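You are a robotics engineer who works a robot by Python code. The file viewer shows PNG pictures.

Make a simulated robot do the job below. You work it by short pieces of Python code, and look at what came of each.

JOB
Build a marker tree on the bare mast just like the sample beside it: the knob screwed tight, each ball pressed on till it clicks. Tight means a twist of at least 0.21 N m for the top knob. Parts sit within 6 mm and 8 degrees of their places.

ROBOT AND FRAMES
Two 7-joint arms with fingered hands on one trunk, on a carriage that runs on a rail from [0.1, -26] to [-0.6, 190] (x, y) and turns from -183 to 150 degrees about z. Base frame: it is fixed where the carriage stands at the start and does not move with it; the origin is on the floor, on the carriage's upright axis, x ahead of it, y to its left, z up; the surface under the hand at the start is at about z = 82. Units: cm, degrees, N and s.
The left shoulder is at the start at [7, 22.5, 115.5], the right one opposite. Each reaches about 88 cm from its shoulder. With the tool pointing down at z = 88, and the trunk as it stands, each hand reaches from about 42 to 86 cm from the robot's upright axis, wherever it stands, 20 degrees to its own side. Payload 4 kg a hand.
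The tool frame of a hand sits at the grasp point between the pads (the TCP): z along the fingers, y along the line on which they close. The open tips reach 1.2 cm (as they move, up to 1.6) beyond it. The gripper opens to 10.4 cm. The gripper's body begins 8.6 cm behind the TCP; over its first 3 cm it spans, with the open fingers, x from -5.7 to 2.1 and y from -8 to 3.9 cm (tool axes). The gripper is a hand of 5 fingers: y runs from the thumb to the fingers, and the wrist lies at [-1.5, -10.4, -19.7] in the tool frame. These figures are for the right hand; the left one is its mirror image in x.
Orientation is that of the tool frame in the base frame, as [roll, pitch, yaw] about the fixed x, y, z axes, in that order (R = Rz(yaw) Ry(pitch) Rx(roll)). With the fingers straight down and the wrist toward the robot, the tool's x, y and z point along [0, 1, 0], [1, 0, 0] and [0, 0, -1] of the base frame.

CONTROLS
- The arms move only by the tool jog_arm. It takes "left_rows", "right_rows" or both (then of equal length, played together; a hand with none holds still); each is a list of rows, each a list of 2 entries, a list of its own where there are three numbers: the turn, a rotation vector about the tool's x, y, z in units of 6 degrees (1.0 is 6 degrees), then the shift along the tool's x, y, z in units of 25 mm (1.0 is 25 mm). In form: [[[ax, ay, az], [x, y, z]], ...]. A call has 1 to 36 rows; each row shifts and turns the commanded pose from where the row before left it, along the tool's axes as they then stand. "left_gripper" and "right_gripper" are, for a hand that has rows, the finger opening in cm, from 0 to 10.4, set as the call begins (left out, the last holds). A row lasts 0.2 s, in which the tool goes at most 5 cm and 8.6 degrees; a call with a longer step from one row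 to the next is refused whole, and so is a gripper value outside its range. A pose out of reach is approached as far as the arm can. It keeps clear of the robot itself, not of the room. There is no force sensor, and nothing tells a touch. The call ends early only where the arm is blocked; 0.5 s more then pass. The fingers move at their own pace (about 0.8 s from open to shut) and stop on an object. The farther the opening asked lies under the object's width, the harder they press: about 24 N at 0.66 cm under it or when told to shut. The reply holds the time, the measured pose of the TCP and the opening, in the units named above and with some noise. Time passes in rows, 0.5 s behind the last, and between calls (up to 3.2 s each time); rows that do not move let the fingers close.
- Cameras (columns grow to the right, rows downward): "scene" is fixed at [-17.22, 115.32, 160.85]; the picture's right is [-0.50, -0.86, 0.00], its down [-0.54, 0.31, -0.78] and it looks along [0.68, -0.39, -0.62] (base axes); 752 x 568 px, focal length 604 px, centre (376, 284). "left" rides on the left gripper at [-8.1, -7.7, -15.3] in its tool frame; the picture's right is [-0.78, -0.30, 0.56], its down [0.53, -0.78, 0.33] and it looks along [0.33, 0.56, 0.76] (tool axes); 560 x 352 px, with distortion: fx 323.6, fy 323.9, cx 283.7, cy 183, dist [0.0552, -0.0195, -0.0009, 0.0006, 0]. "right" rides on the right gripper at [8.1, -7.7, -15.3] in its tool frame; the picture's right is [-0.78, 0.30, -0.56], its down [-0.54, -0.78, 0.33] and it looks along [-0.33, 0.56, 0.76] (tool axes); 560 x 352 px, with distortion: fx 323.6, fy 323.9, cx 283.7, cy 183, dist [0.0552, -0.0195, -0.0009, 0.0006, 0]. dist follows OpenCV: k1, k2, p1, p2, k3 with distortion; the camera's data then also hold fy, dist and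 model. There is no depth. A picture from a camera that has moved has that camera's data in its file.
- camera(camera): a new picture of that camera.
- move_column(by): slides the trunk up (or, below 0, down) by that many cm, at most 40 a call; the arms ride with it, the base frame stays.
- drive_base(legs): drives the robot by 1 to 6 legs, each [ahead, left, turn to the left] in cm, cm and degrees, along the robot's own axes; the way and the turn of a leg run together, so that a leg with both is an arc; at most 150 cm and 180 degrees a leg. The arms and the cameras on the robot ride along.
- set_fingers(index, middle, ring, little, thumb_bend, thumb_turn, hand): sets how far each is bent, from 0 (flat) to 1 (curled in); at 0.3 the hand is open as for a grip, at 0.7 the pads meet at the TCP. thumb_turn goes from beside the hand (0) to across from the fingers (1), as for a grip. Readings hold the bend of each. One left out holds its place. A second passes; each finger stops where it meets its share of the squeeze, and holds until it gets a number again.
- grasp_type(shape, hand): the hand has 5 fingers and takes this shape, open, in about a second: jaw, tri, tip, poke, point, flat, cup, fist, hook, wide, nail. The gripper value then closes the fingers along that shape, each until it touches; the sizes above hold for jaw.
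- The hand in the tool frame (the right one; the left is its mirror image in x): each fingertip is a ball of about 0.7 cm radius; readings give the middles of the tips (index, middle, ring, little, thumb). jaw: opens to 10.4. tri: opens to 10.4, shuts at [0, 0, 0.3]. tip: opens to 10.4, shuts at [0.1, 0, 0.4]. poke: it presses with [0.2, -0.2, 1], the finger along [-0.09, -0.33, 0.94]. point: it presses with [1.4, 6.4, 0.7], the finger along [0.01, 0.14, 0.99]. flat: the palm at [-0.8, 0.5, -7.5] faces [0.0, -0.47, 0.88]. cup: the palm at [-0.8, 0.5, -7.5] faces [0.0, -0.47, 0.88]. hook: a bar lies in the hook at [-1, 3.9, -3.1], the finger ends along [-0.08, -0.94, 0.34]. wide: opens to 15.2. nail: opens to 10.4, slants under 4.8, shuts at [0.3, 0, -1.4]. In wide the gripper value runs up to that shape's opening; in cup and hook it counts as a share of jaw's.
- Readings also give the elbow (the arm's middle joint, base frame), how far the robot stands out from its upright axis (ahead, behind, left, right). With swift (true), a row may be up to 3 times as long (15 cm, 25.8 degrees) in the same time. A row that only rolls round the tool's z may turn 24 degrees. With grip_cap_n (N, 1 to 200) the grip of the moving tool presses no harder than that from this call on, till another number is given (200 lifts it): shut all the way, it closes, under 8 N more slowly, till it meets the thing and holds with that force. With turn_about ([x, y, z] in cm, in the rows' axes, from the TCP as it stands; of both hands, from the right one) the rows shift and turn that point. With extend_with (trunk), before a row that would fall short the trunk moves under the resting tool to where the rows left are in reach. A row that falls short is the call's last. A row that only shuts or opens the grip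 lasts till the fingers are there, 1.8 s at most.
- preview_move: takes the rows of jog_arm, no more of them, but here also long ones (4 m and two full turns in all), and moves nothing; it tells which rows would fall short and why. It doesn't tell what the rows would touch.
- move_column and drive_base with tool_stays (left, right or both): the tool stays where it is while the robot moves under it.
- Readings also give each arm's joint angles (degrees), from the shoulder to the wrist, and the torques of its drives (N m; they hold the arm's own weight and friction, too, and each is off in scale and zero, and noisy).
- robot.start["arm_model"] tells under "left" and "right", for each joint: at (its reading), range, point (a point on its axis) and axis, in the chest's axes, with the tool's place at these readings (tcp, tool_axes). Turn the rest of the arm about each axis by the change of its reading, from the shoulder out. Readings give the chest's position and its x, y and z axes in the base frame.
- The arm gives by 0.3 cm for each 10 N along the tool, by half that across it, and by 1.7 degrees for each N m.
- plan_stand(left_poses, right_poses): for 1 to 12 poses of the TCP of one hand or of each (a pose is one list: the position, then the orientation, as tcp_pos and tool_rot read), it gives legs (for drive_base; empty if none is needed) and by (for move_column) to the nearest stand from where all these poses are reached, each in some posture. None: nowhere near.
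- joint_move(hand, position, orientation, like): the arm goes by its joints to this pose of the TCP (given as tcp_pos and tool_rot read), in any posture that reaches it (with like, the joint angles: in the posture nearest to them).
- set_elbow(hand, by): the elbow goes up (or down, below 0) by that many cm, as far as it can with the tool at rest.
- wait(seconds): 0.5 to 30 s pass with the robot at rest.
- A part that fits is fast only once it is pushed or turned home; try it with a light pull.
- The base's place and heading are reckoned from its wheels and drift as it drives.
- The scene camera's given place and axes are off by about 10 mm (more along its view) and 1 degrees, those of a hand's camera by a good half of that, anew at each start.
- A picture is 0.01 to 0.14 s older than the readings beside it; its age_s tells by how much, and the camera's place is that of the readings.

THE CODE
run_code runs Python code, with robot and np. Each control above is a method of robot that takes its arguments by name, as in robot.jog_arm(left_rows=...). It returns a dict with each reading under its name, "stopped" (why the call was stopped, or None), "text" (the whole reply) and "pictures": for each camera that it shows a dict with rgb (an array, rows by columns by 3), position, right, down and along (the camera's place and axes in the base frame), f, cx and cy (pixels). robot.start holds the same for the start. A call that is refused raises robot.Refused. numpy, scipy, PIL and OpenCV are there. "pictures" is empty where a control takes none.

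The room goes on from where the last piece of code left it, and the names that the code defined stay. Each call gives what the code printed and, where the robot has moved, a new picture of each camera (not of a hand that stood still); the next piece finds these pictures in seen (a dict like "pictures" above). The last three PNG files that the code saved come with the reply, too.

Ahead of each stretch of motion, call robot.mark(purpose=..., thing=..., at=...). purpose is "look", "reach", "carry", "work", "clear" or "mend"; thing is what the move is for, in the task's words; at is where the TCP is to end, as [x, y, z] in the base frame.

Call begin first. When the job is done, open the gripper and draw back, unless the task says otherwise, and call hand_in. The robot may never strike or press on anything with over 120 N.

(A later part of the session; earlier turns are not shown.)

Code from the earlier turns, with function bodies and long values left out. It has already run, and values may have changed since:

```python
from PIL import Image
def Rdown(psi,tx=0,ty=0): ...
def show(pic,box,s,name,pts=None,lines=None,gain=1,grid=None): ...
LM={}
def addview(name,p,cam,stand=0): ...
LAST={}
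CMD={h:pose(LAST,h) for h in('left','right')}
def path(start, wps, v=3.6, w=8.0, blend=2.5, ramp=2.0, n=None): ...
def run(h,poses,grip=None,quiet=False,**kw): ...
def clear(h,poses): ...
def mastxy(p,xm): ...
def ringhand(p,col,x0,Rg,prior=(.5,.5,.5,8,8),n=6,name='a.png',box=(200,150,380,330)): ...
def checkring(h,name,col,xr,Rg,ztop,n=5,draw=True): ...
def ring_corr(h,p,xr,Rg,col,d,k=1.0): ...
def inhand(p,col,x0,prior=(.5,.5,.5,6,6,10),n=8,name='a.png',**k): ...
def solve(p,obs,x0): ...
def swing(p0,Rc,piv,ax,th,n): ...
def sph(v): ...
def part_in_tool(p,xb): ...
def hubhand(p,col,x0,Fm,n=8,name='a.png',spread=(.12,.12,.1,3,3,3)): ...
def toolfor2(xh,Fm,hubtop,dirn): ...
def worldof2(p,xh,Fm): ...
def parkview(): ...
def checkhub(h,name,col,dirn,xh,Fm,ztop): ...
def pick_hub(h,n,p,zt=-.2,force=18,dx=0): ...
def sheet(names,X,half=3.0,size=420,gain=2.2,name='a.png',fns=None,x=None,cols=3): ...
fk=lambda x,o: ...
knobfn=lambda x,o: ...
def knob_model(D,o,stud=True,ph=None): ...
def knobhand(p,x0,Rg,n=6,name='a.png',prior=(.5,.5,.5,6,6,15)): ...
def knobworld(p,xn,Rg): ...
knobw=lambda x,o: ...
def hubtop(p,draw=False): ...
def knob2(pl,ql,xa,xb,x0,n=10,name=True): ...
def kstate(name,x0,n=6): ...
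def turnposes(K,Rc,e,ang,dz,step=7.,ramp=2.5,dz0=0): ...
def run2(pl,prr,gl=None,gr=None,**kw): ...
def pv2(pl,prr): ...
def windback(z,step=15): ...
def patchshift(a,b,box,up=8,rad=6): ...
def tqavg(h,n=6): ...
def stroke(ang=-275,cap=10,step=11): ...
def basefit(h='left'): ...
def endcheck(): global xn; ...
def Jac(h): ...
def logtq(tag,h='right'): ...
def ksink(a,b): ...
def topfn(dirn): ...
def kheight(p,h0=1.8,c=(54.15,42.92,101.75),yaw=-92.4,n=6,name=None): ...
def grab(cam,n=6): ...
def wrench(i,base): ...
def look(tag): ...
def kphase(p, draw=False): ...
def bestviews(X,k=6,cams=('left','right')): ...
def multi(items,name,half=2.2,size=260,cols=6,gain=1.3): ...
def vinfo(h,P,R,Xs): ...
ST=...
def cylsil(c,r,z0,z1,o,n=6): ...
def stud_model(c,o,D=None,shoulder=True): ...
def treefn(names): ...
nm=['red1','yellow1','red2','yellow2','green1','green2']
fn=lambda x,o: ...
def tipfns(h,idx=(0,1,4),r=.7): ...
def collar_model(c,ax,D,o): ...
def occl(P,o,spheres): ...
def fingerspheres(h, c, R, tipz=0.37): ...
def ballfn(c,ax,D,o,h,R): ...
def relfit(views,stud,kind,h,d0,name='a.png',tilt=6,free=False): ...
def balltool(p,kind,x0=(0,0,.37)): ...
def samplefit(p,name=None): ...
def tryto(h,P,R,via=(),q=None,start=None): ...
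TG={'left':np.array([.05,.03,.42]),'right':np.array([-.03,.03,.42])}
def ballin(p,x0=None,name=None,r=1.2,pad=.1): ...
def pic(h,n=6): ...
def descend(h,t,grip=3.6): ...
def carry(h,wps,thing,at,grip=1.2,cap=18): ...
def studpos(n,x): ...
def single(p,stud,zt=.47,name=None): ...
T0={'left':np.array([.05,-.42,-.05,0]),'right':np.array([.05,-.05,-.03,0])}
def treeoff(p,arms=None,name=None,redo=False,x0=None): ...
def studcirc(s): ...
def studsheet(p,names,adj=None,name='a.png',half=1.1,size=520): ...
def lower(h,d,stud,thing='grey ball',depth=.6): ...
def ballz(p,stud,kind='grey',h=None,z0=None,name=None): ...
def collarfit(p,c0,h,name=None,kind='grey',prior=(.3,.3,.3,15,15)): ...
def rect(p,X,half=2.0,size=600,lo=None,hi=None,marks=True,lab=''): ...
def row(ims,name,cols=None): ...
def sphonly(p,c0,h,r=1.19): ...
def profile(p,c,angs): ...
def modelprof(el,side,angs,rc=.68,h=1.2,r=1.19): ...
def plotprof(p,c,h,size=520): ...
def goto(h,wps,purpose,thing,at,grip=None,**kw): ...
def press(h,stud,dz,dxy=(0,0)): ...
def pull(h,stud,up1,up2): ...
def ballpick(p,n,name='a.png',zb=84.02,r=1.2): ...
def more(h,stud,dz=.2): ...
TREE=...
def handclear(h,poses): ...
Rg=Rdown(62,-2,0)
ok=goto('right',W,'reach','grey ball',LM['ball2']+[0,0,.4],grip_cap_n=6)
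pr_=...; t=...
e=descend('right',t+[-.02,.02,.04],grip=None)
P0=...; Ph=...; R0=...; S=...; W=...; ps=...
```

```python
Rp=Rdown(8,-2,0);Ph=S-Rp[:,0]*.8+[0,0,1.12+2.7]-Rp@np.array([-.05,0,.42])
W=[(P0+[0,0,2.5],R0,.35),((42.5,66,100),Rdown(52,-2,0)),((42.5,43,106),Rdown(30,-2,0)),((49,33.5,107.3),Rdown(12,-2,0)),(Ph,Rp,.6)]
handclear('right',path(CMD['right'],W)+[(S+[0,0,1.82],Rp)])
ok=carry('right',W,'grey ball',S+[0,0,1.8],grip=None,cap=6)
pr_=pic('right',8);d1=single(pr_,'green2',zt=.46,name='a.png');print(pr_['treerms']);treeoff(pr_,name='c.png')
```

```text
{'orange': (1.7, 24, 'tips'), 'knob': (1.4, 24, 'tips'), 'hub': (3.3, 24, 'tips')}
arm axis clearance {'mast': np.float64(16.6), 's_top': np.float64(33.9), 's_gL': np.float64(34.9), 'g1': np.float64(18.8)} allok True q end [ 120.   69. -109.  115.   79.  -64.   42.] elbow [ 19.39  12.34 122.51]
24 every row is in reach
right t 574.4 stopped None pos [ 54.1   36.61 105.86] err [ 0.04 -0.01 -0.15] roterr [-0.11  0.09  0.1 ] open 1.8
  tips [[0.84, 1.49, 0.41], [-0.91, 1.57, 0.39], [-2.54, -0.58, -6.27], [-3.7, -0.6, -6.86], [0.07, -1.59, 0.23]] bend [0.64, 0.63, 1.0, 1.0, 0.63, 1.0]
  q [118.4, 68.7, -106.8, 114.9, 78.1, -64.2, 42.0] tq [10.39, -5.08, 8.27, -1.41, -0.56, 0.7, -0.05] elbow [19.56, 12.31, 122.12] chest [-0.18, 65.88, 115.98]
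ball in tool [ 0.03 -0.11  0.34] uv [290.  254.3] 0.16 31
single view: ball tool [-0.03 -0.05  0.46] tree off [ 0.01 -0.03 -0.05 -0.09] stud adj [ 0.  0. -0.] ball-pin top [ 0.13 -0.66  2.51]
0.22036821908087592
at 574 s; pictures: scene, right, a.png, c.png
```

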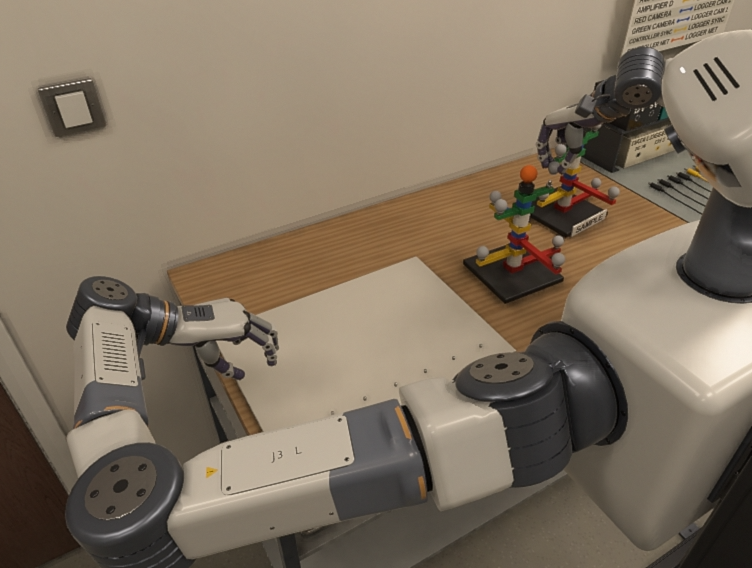

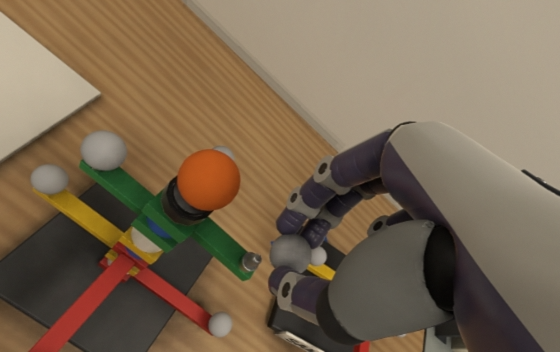

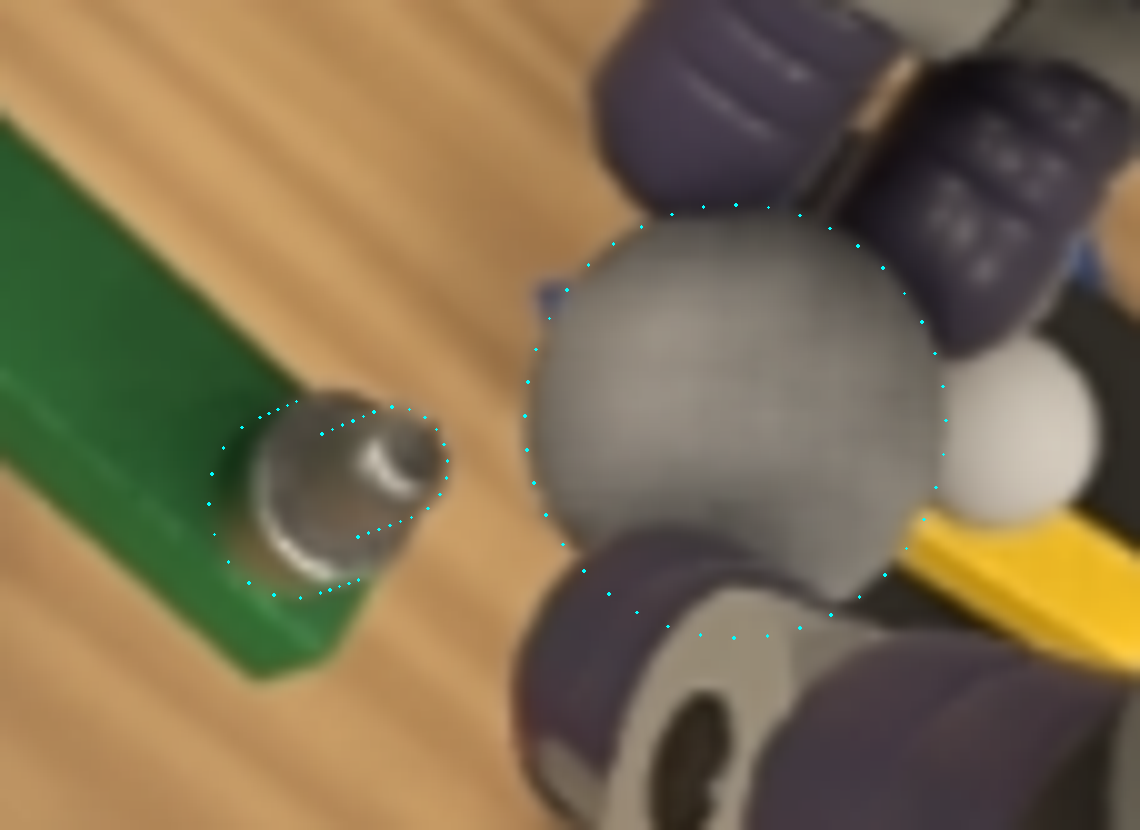

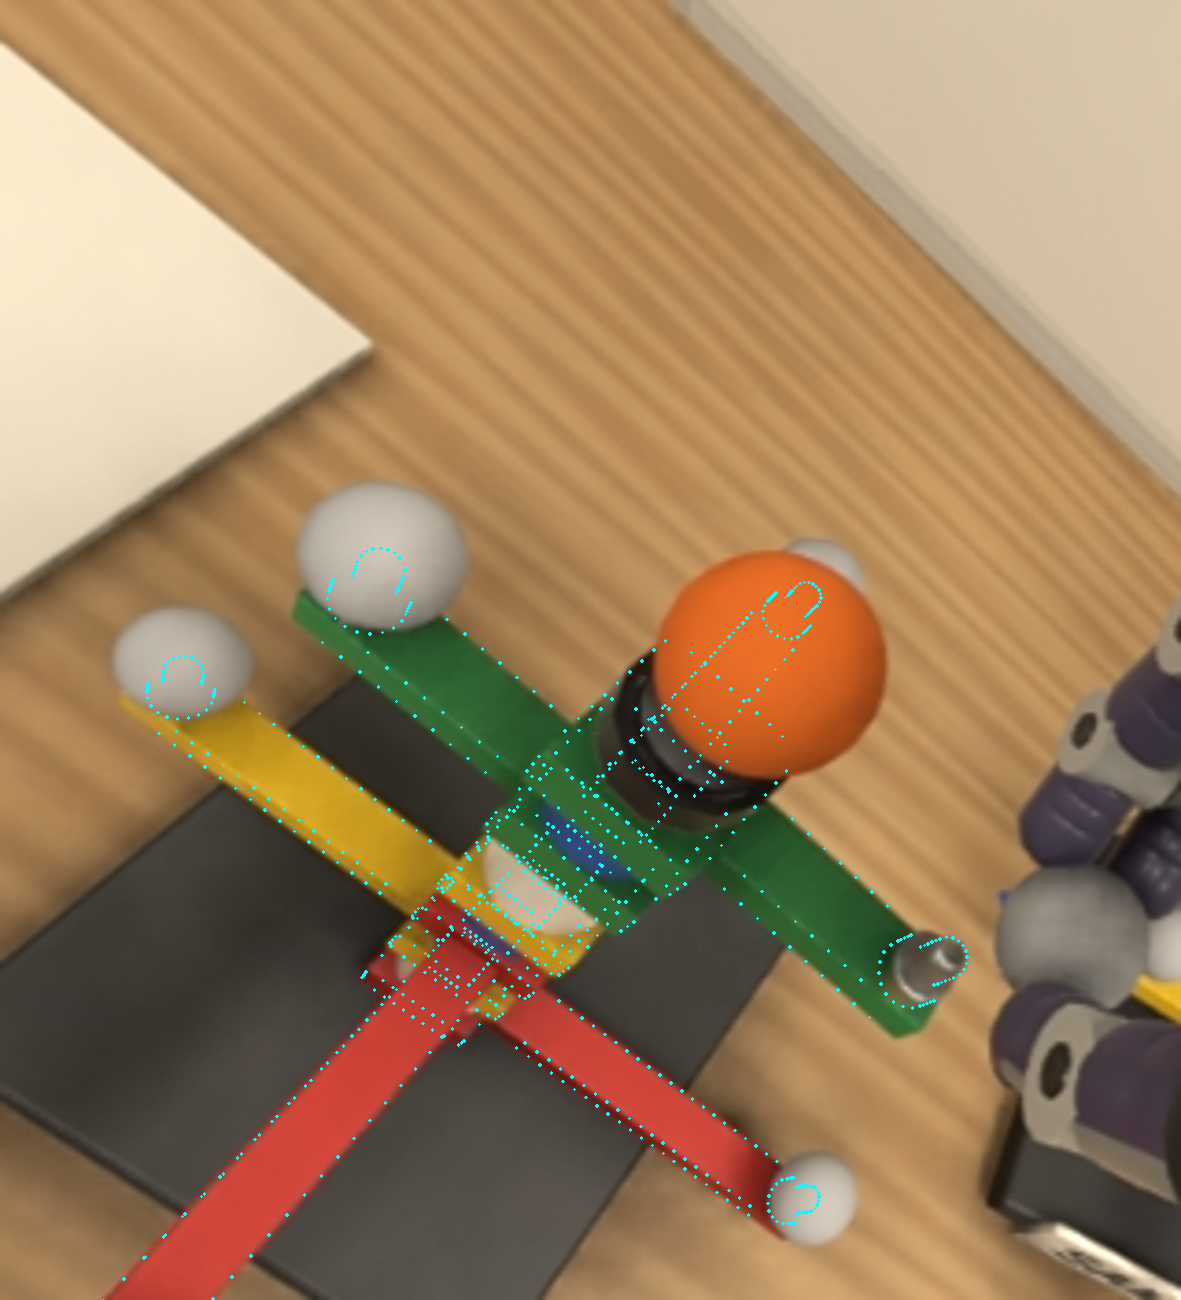

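```python
lower('right',[.11,-.68,2.52],'green2',depth=.45)
pr_=pic('right',8);z=ballz(pr_,'green2',h='right',z0=2.0,name='a.png');d=single(pr_,'green2',zt=.46)
```

```text
green2_hover tq [10.39 -5.08  8.27 -1.41 -0.56  0.7  -0.05] dz-axis [ 0.   -0.88  0.17  0.97  0.08  0.42 -0.78] roterr [-0.11  0.09  0.1 ]
right t 575.7 stopped None pos [ 53.83  37.28 104.31] err [-0.12 -0.02  0.07] roterr [-0.21  0.07  0.1 ] open 1.8
  tips [[0.84, 1.49, 0.41], [-0.91, 1.57, 0.39], [-2.54, -0.58, -6.27], [-3.7, -0.6, -6.86], [0.07, -1.59, 0.23]] bend [0.64, 0.64, 1.0, 1.0, 0.63, 1.0]
  q [116.4, 68.6, -107.3, 116.5, 75.3, -62.8, 44.6] tq [10.23, -4.23, 8.03, -1.26, -0.62, 0.78, -0.03] elbow [19.64, 12.16, 121.55] chest [-0.19, 65.87, 115.98]
green2_on tq [10.23 -4.23  8.03 -1.26 -0.62  0.78 -0.03] dz-axis [ 0.   -0.9   0.16  0.98  0.04  0.44 -0.78] roterr [-0.21  0.07  0.1 ]
green2_on F [-0.3 -0.5 -0.3] M [ 0.06 -0.06 -0.01] sd Mz 0.12
R315 green2 ball above hub top 1.85 side 0.03 rms 0.2 34 off [-0.09  0.05 -0.05 -0.01]
ball in tool [ 0.03 -0.11  0.35] uv [289.91 254.49] 0.12 31
single view: ball tool [-0.03 -0.06  0.46] tree off [-0.09  0.05 -0.05 -0.01] stud adj [ 0.01 -0.04  0.  ] ball-pin top [-0.04  0.07  0.76]
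at 576 s; pictures: scene, right, a.png
```

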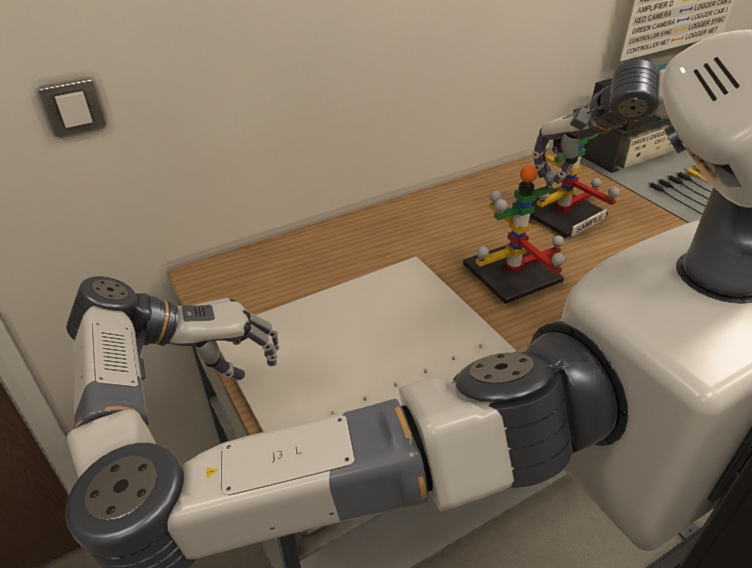

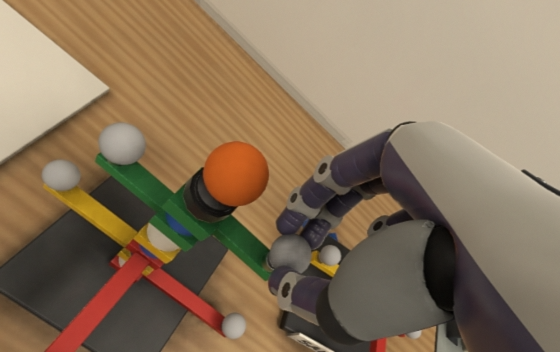

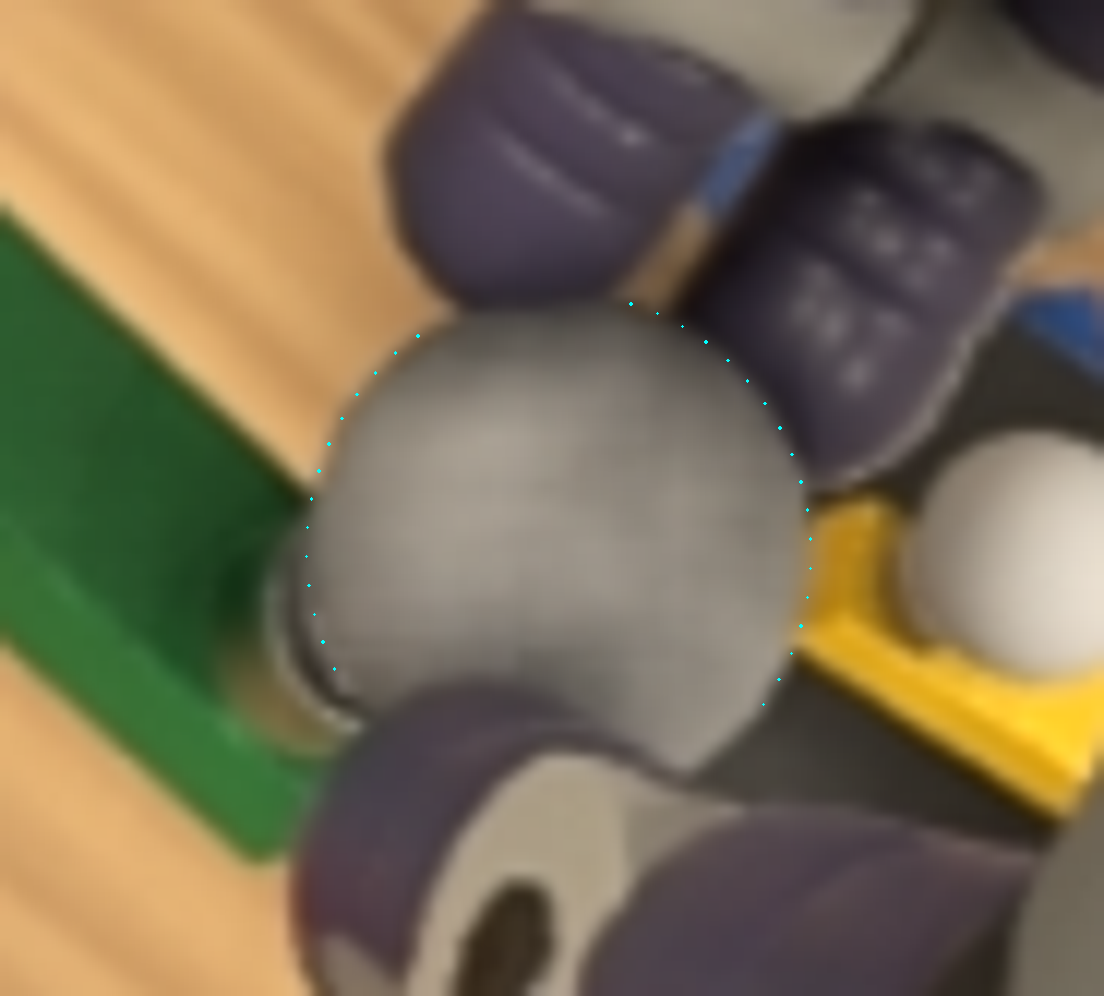

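```python
P0,R0=CMD['right'];run('right',path(CMD['right'],[(P0+[.02,-.04,-.42],R0,.1)],ramp=1),quiet=True)
press('right','green2',.04+1.45)
pr_=pic('right',8);z=ballz(pr_,'green2',h='right',z0=1.4,name='a.png');ballin(pr_,r=1.2,x0=[-.1,-.05,.2])
```

```text
right t 577.8 stopped None pos [ 53.86  37.4  103.6 ] err [-0.11  0.14  1.27] roterr [-0.04 -1.12  0.3 ] open 1.69
  tips [[0.82, 1.44, 0.36], [-0.97, 1.42, 0.3], [-2.53, -0.4, -6.45], [-3.73, -0.44, -7.04], [0.03, -1.52, 0.2]] bend [0.65, 0.65, 1.0, 1.0, 0.63, 1.0]
  q [116.1, 68.9, -109.1, 117.0, 73.3, -60.6, 45.7] tq [1.08, -4.56, 0.38, -0.16, 0.24, -0.4, -0.15] elbow [19.78, 12.33, 121.88] chest [-0.55, 65.95, 116.33]
green2_press tq [ 1.08 -4.56  0.38 -0.16  0.24 -0.4  -0.15] dz-axis [ 0.   -0.9   0.16  0.98  0.01  0.46 -0.77] roterr [-0.04 -1.12  0.3 ]
green2_press F [  3.1   1.3 -19.9] M [ 0.01 -0.03 -0.01] sd Mz 0.12
R316 green2 ball above hub top 1.398 side 0.0 rms 0.22 31 off [-0.02 -0.04  0.03 -0.03]
ball in tool [-0.13  0.02  0.34] uv [292.82 253.74] 0.16 30
at 578 s; pictures: scene, right, a.png
```

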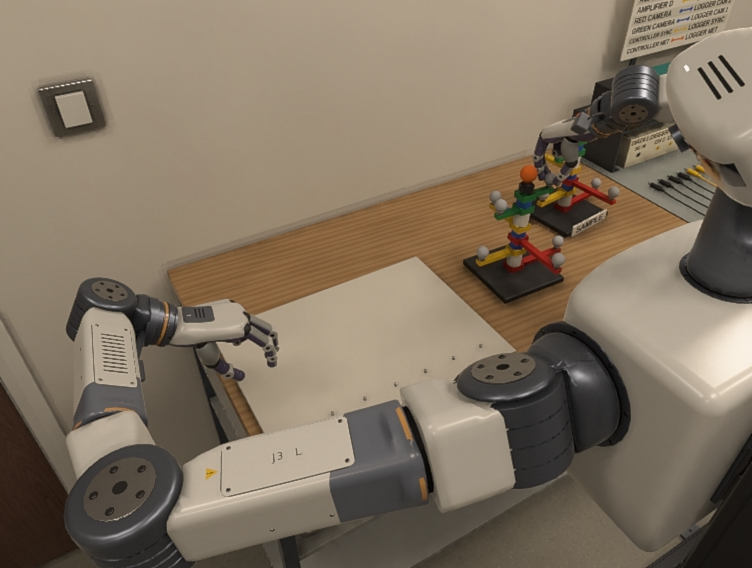

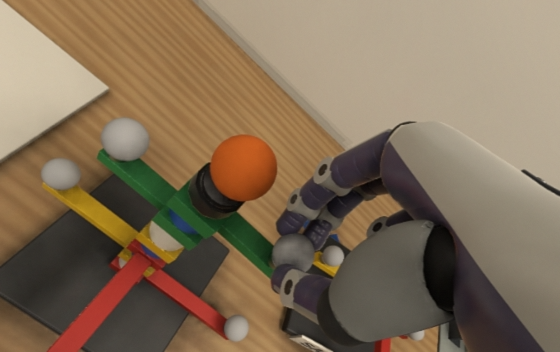

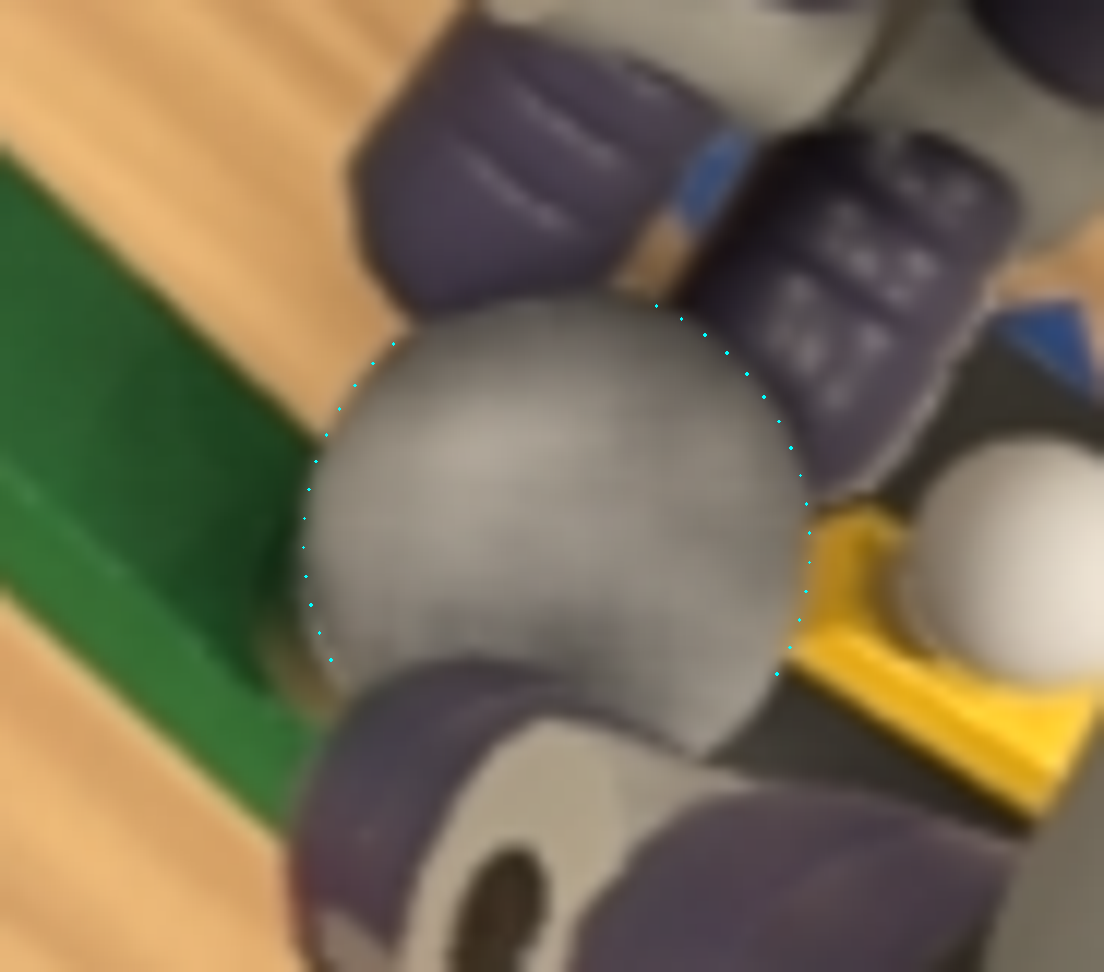

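```python
pull('right','green2',1.3,1.85)
pr_=pic('right',8);z=ballz(pr_,'green2',h='right',z0=1.45,name='a.png');ballin(pr_,r=1.2,x0=[-.05,-.1,.65])
```

```text
green2_neutral tq [ 9.58 -4.16  7.22 -1.42 -0.71  0.35 -0.09] dz-axis [ 0.   -0.9   0.16  0.98  0.02  0.45 -0.78] roterr [-0.18 -0.13  0.1 ]
green2_neutral F [-0.3 -1.2 -1.6] M [-0.02 -0.02 -0.03] sd Mz 0.12
right t 579.9 stopped None pos [ 54.03  37.2  104.12] err [ 0.06 -0.06 -0.06] roterr [-0.28 -0.14  0.1 ] open 1.55
  tips [[0.76, 1.4, 0.38], [-0.89, 1.37, 0.34], [-2.46, -0.48, -6.48], [-3.63, -0.59, -7.01], [-0.02, -1.59, 0.28]] bend [0.64, 0.65, 1.0, 1.0, 0.64, 1.0]
  q [116.6, 68.6, -108.2, 116.5, 75.0, -62.2, 44.7] tq [12.11, -5.0, 8.82, -2.2, -0.77, 0.81, -0.08] elbow [19.91, 12.13, 122.04] chest [-0.06, 65.81, 116.3]
green2_pull tq [12.11 -5.    8.82 -2.2  -0.77  0.81 -0.08] dz-axis [ 0.   -0.89  0.16  0.98  0.03  0.45 -0.78] roterr [-0.28 -0.14  0.1 ]
green2_pull F [ 0.6 -0.8  2.8] M [-0.02  0.07  0.04] sd Mz 0.12
R317 green2 ball above hub top 1.413 side -0.0 rms 0.18 34 off [-0.11 -0.05  0.06  0.07]
ball in tool [-0.   -0.07  0.84] uv [285.66 255.6 ] 0.13 23
at 580 s; pictures: scene, right, a.png
```

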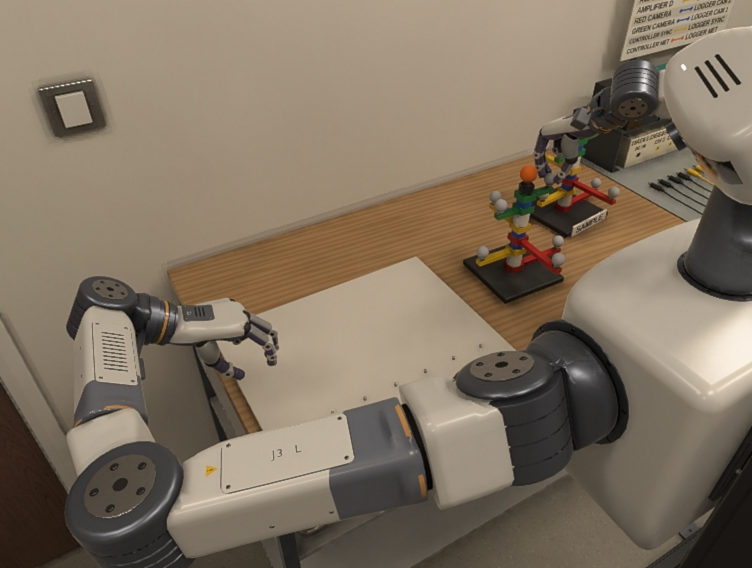

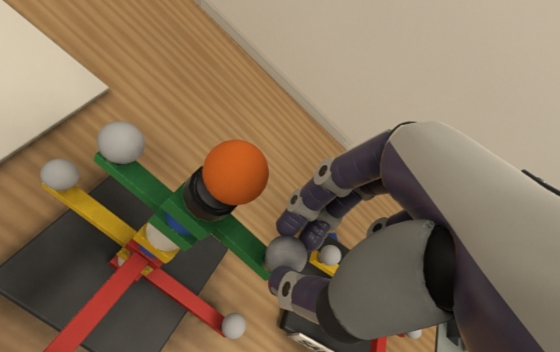

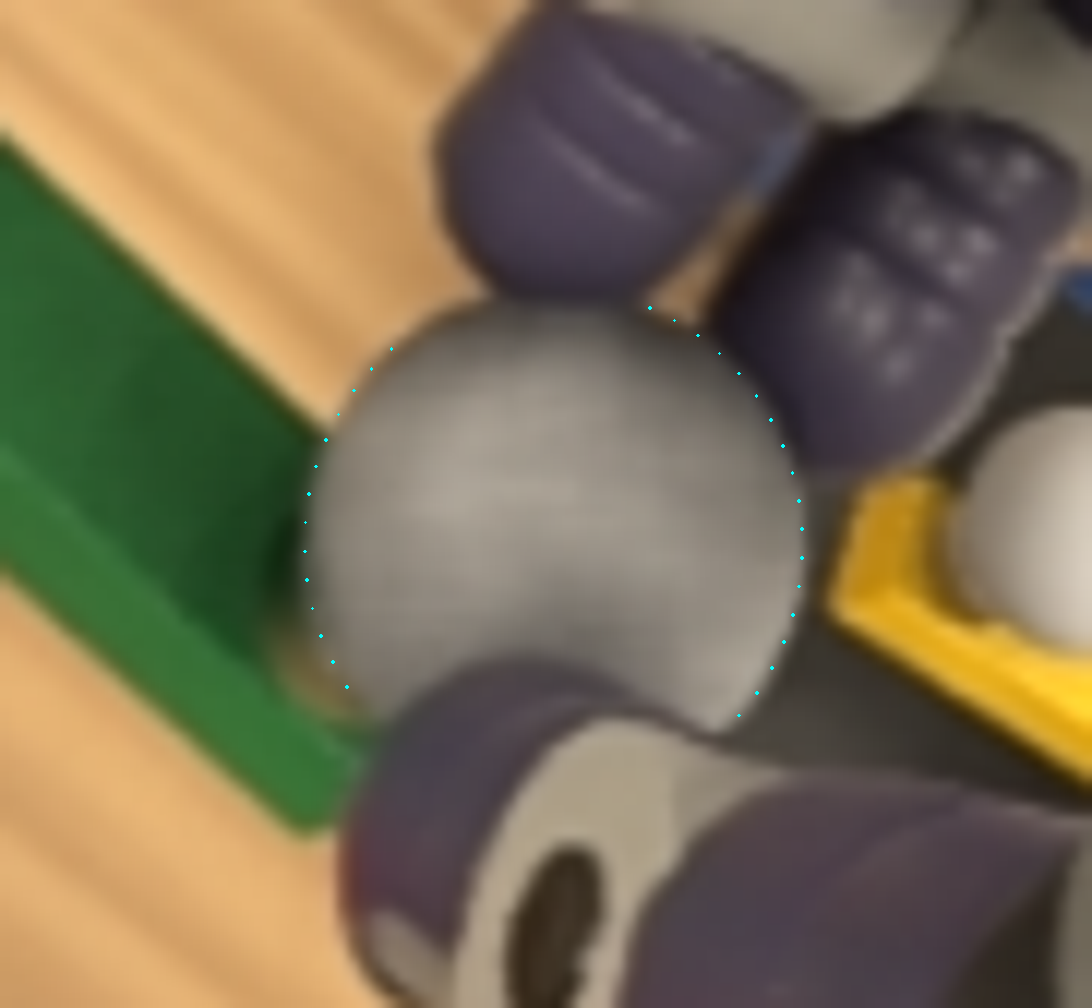

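```python
P0,R0=CMD['right'];END=(np.array([41,25,107.]),Rdown(42,-22,0));TREE['g2']=((53.95,37.3,103.15),1.2)
W=[(P0+[0,-.4,3],R0,.45),((49,31,109),Rdown(20,-8,0)),END]
handclear('right',path(CMD['right'],W)[2:])
robot.mark(purpose='clear',thing='grey ball',at=[41,25,107])
run('right',[CMD['right']],grip=3.8,quiet=True)
ok=goto('right',W,'clear','grey ball',END[0],grip=6.0)
pf=pic('right',12)
for n in nm: ballz(pf,n)
ballz(pf,'top','orange')
show(pf,(60,30,360,330),4,'a.png',gain=1.2)
Sf=grab('scene',8);show(Sf,(440,95,660,315),5.5,'b.png',gain=1.25)
```

```text
{'orange': (2.6, 0, 'tips'), 'knob': (3.5, 0, 'tips'), 'hub': (6.6, 0, 'tips'), 'g2': (1.5, 0, 'tips')}
arm axis clearance {'mast': np.float64(22.8), 's_top': np.float64(33.4), 's_gL': np.float64(34.1), 'g1': np.float64(29.7)} allok True q end [ 125.  110. -106.  116.  121.  -61.  -37.] elbow [ -0.71  10.71 110.19]
10 every row is in reach
right t 584.0 stopped None pos [ 41.1   25.01 107.01] err [0.1  0.01 0.01] roterr [ 0.06 -0.22  0.  ] open 5.87
  tips [[0.8, 3.66, 0.43], [-0.94, 3.67, 0.45], [-2.54, -0.66, -5.44], [-3.7, -0.79, -6.21], [0.02, -3.7, 0.28]] bend [0.47, 0.47, 0.95, 0.97, 0.48, 1.0]
  q [126.3, 109.6, -106.5, 115.7, 120.7, -61.8, -36.9] tq [3.02, -9.11, 7.44, 0.15, 0.55, 0.79, -0.06] elbow [-0.58, 10.51, 110.0] chest [-0.22, 65.65, 115.89]
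R318 red1 ball above hub top 1.375 side -0.01 rms 0.31 59 off [-0.01  0.01 -0.08  0.17]
R318 yellow1 ball above hub top 1.465 side 0.0 rms 0.17 66 off [-0.01  0.01 -0.08  0.17]
R318 red2 ball above hub top 1.357 side 0.06 rms 0.17 67 off [-0.01  0.01 -0.08  0.17]
R318 yellow2 ball above hub top 0.899 side -0.04 rms 0.18 39 off [-0.01  0.01 -0.08  0.17]
R318 green1 ball above hub top 1.399 side -0.01 rms 0.22 67 off [-0.01  0.01 -0.08  0.17]
R318 green2 ball above hub top 1.37 side -0.02 rms 0.15 66 off [-0.01  0.01 -0.08  0.17]
R318 top ball above hub top 1.773 side 0.02 rms 0.13 70 off [-0.01  0.01 -0.08  0.17]
at 584 s; pictures: scene, right, a.png, b.png
```

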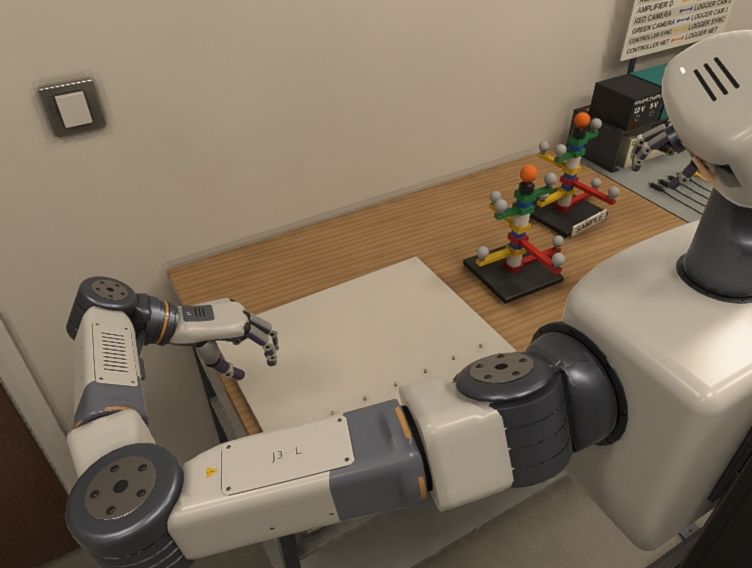

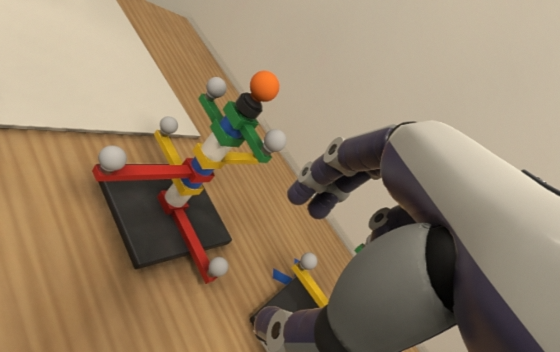

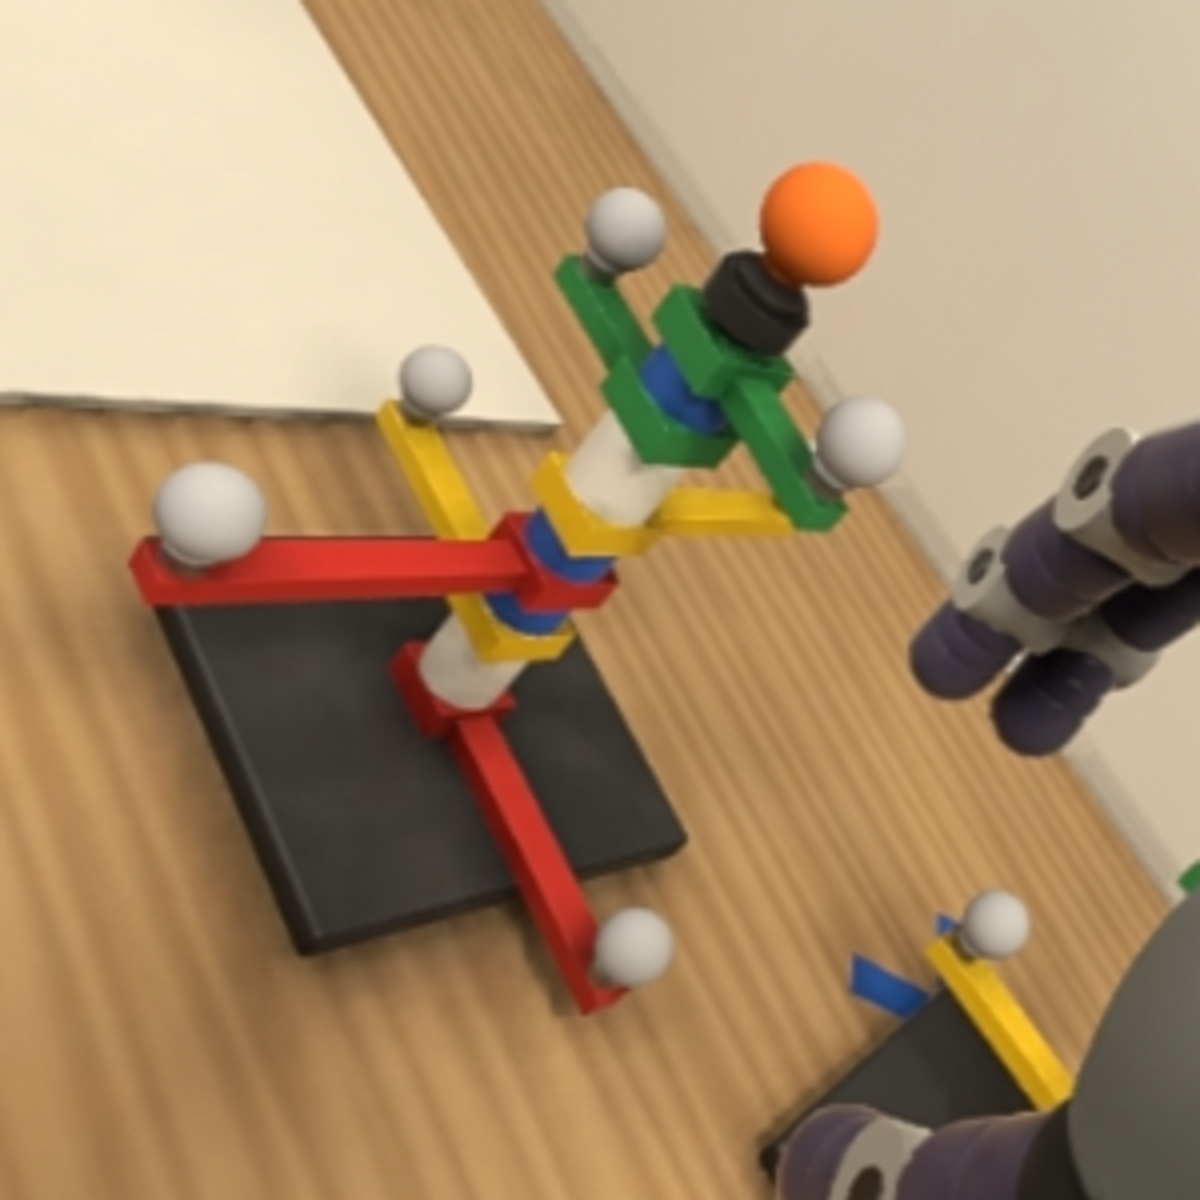

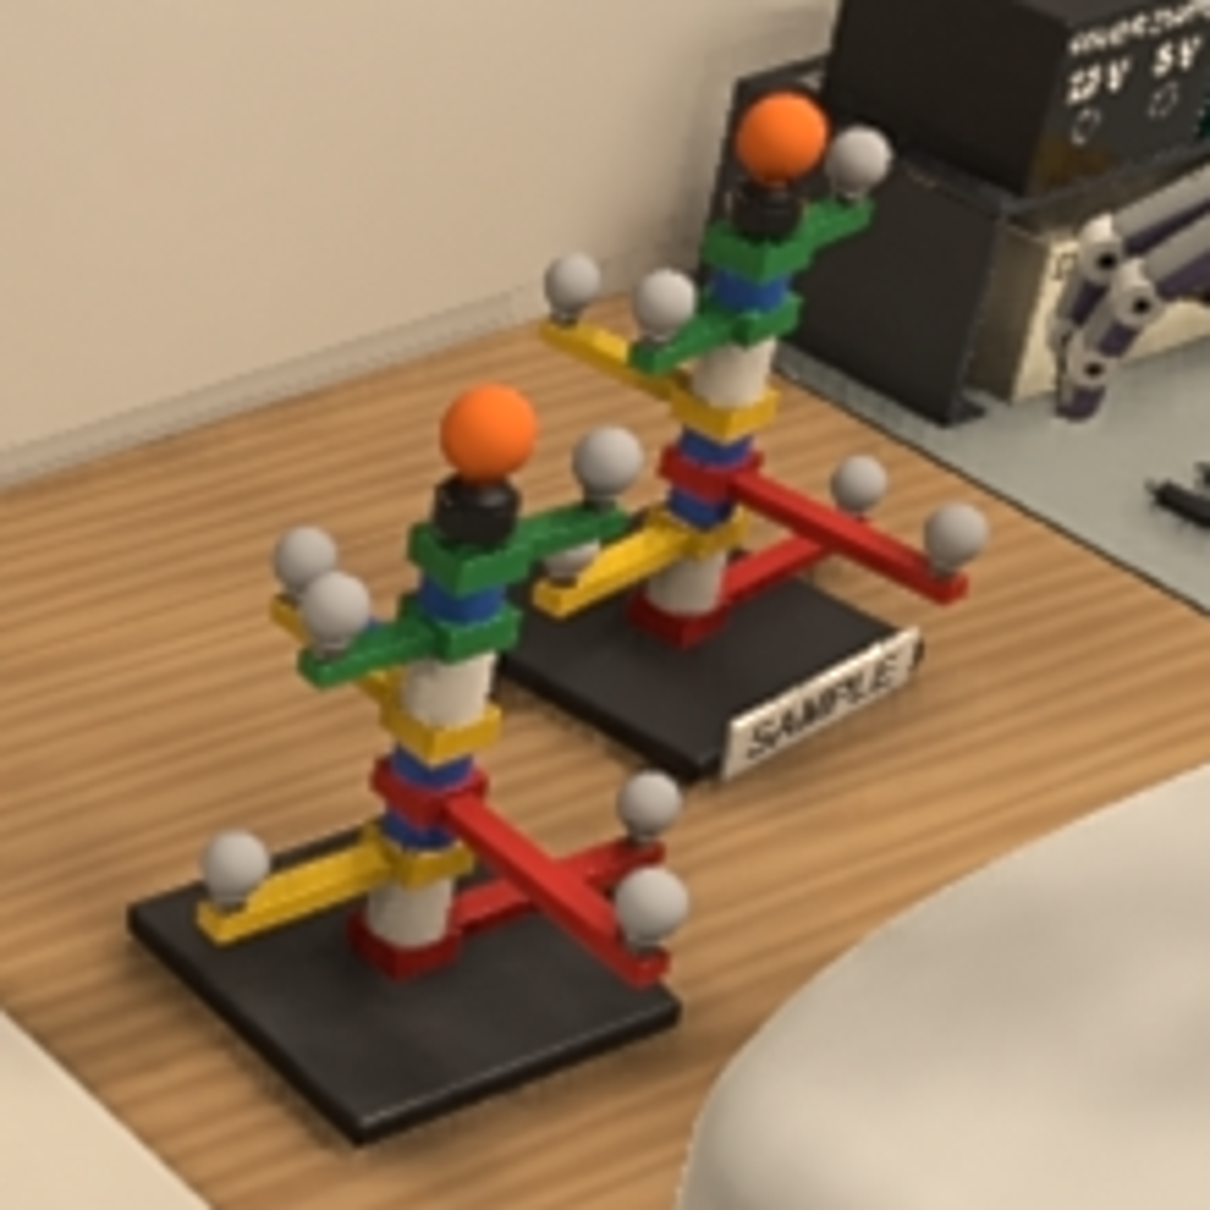

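```python
Sf=addview('SF',Sf,'scene',1);T0['scene']=np.zeros(4)
treeoff(Sf);print(Sf['tree'],Sf['treerms'])
for n in nm: ballz(Sf,n)
ballz(Sf,'top','orange')
s0=robot.start['pictures']['scene'];a=show(s0,(520,100,640,245),5,None,gain=1.2);b=show(Sf,(520,100,640,245),5,None,gain=1.2)
im=Image.new('RGB',(1200,725));im.paste(a,(0,0));im.paste(b,(600,0));im.save('a.png')
print(LAST['left_tcp_pos'],LAST['left_opening'],LAST['right_tcp_pos'],LAST['right_opening'])
```

```text
[ 0.1  -0.22  0.02 -0.14] 0.222005898395032
SF red1 ball above hub top 1.369 side 0.01 rms 0.23 67 off [ 0.1  -0.22  0.02 -0.14]
SF yellow1 ball above hub top 1.376 side 0.0 rms 0.17 66 off [ 0.1  -0.22  0.02 -0.14]
SF red2 ball above hub top 1.388 side 0.03 rms 0.21 68 off [ 0.1  -0.22  0.02 -0.14]
SF yellow2 ball above hub top 1.413 side 0.08 rms 0.18 66 off [ 0.1  -0.22  0.02 -0.14]
SF green1 ball above hub top 1.302 side 0.02 rms 0.23 64 off [ 0.1  -0.22  0.02 -0.14]
SF green2 ball above hub top 1.387 side 0.07 rms 0.17 68 off [ 0.1  -0.22  0.02 -0.14]
SF top ball above hub top 1.787 side 0.04 rms 0.23 72 off [ 0.1  -0.22  0.02 -0.14]
[44.14, 102.11, 95.92] 3.52 [41.1, 25.01, 107.01] 5.87
at 584 s; pictures: a.png
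```

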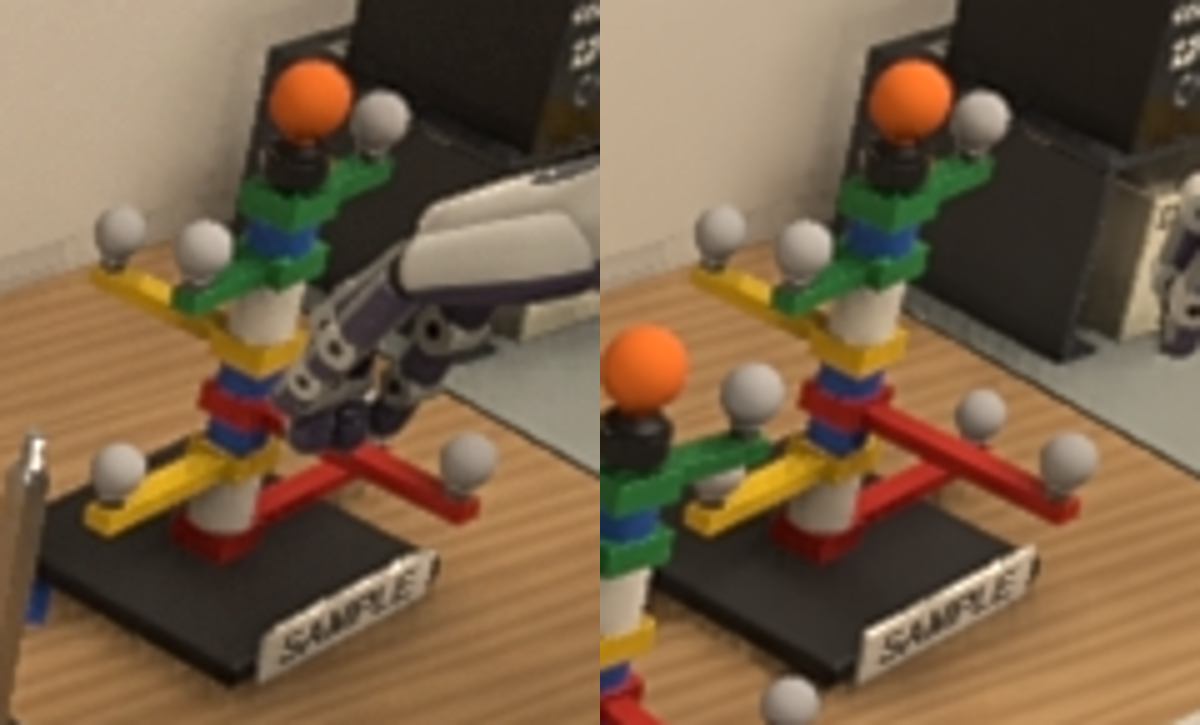

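Request:
hand_in()

```text
Handed in.
```

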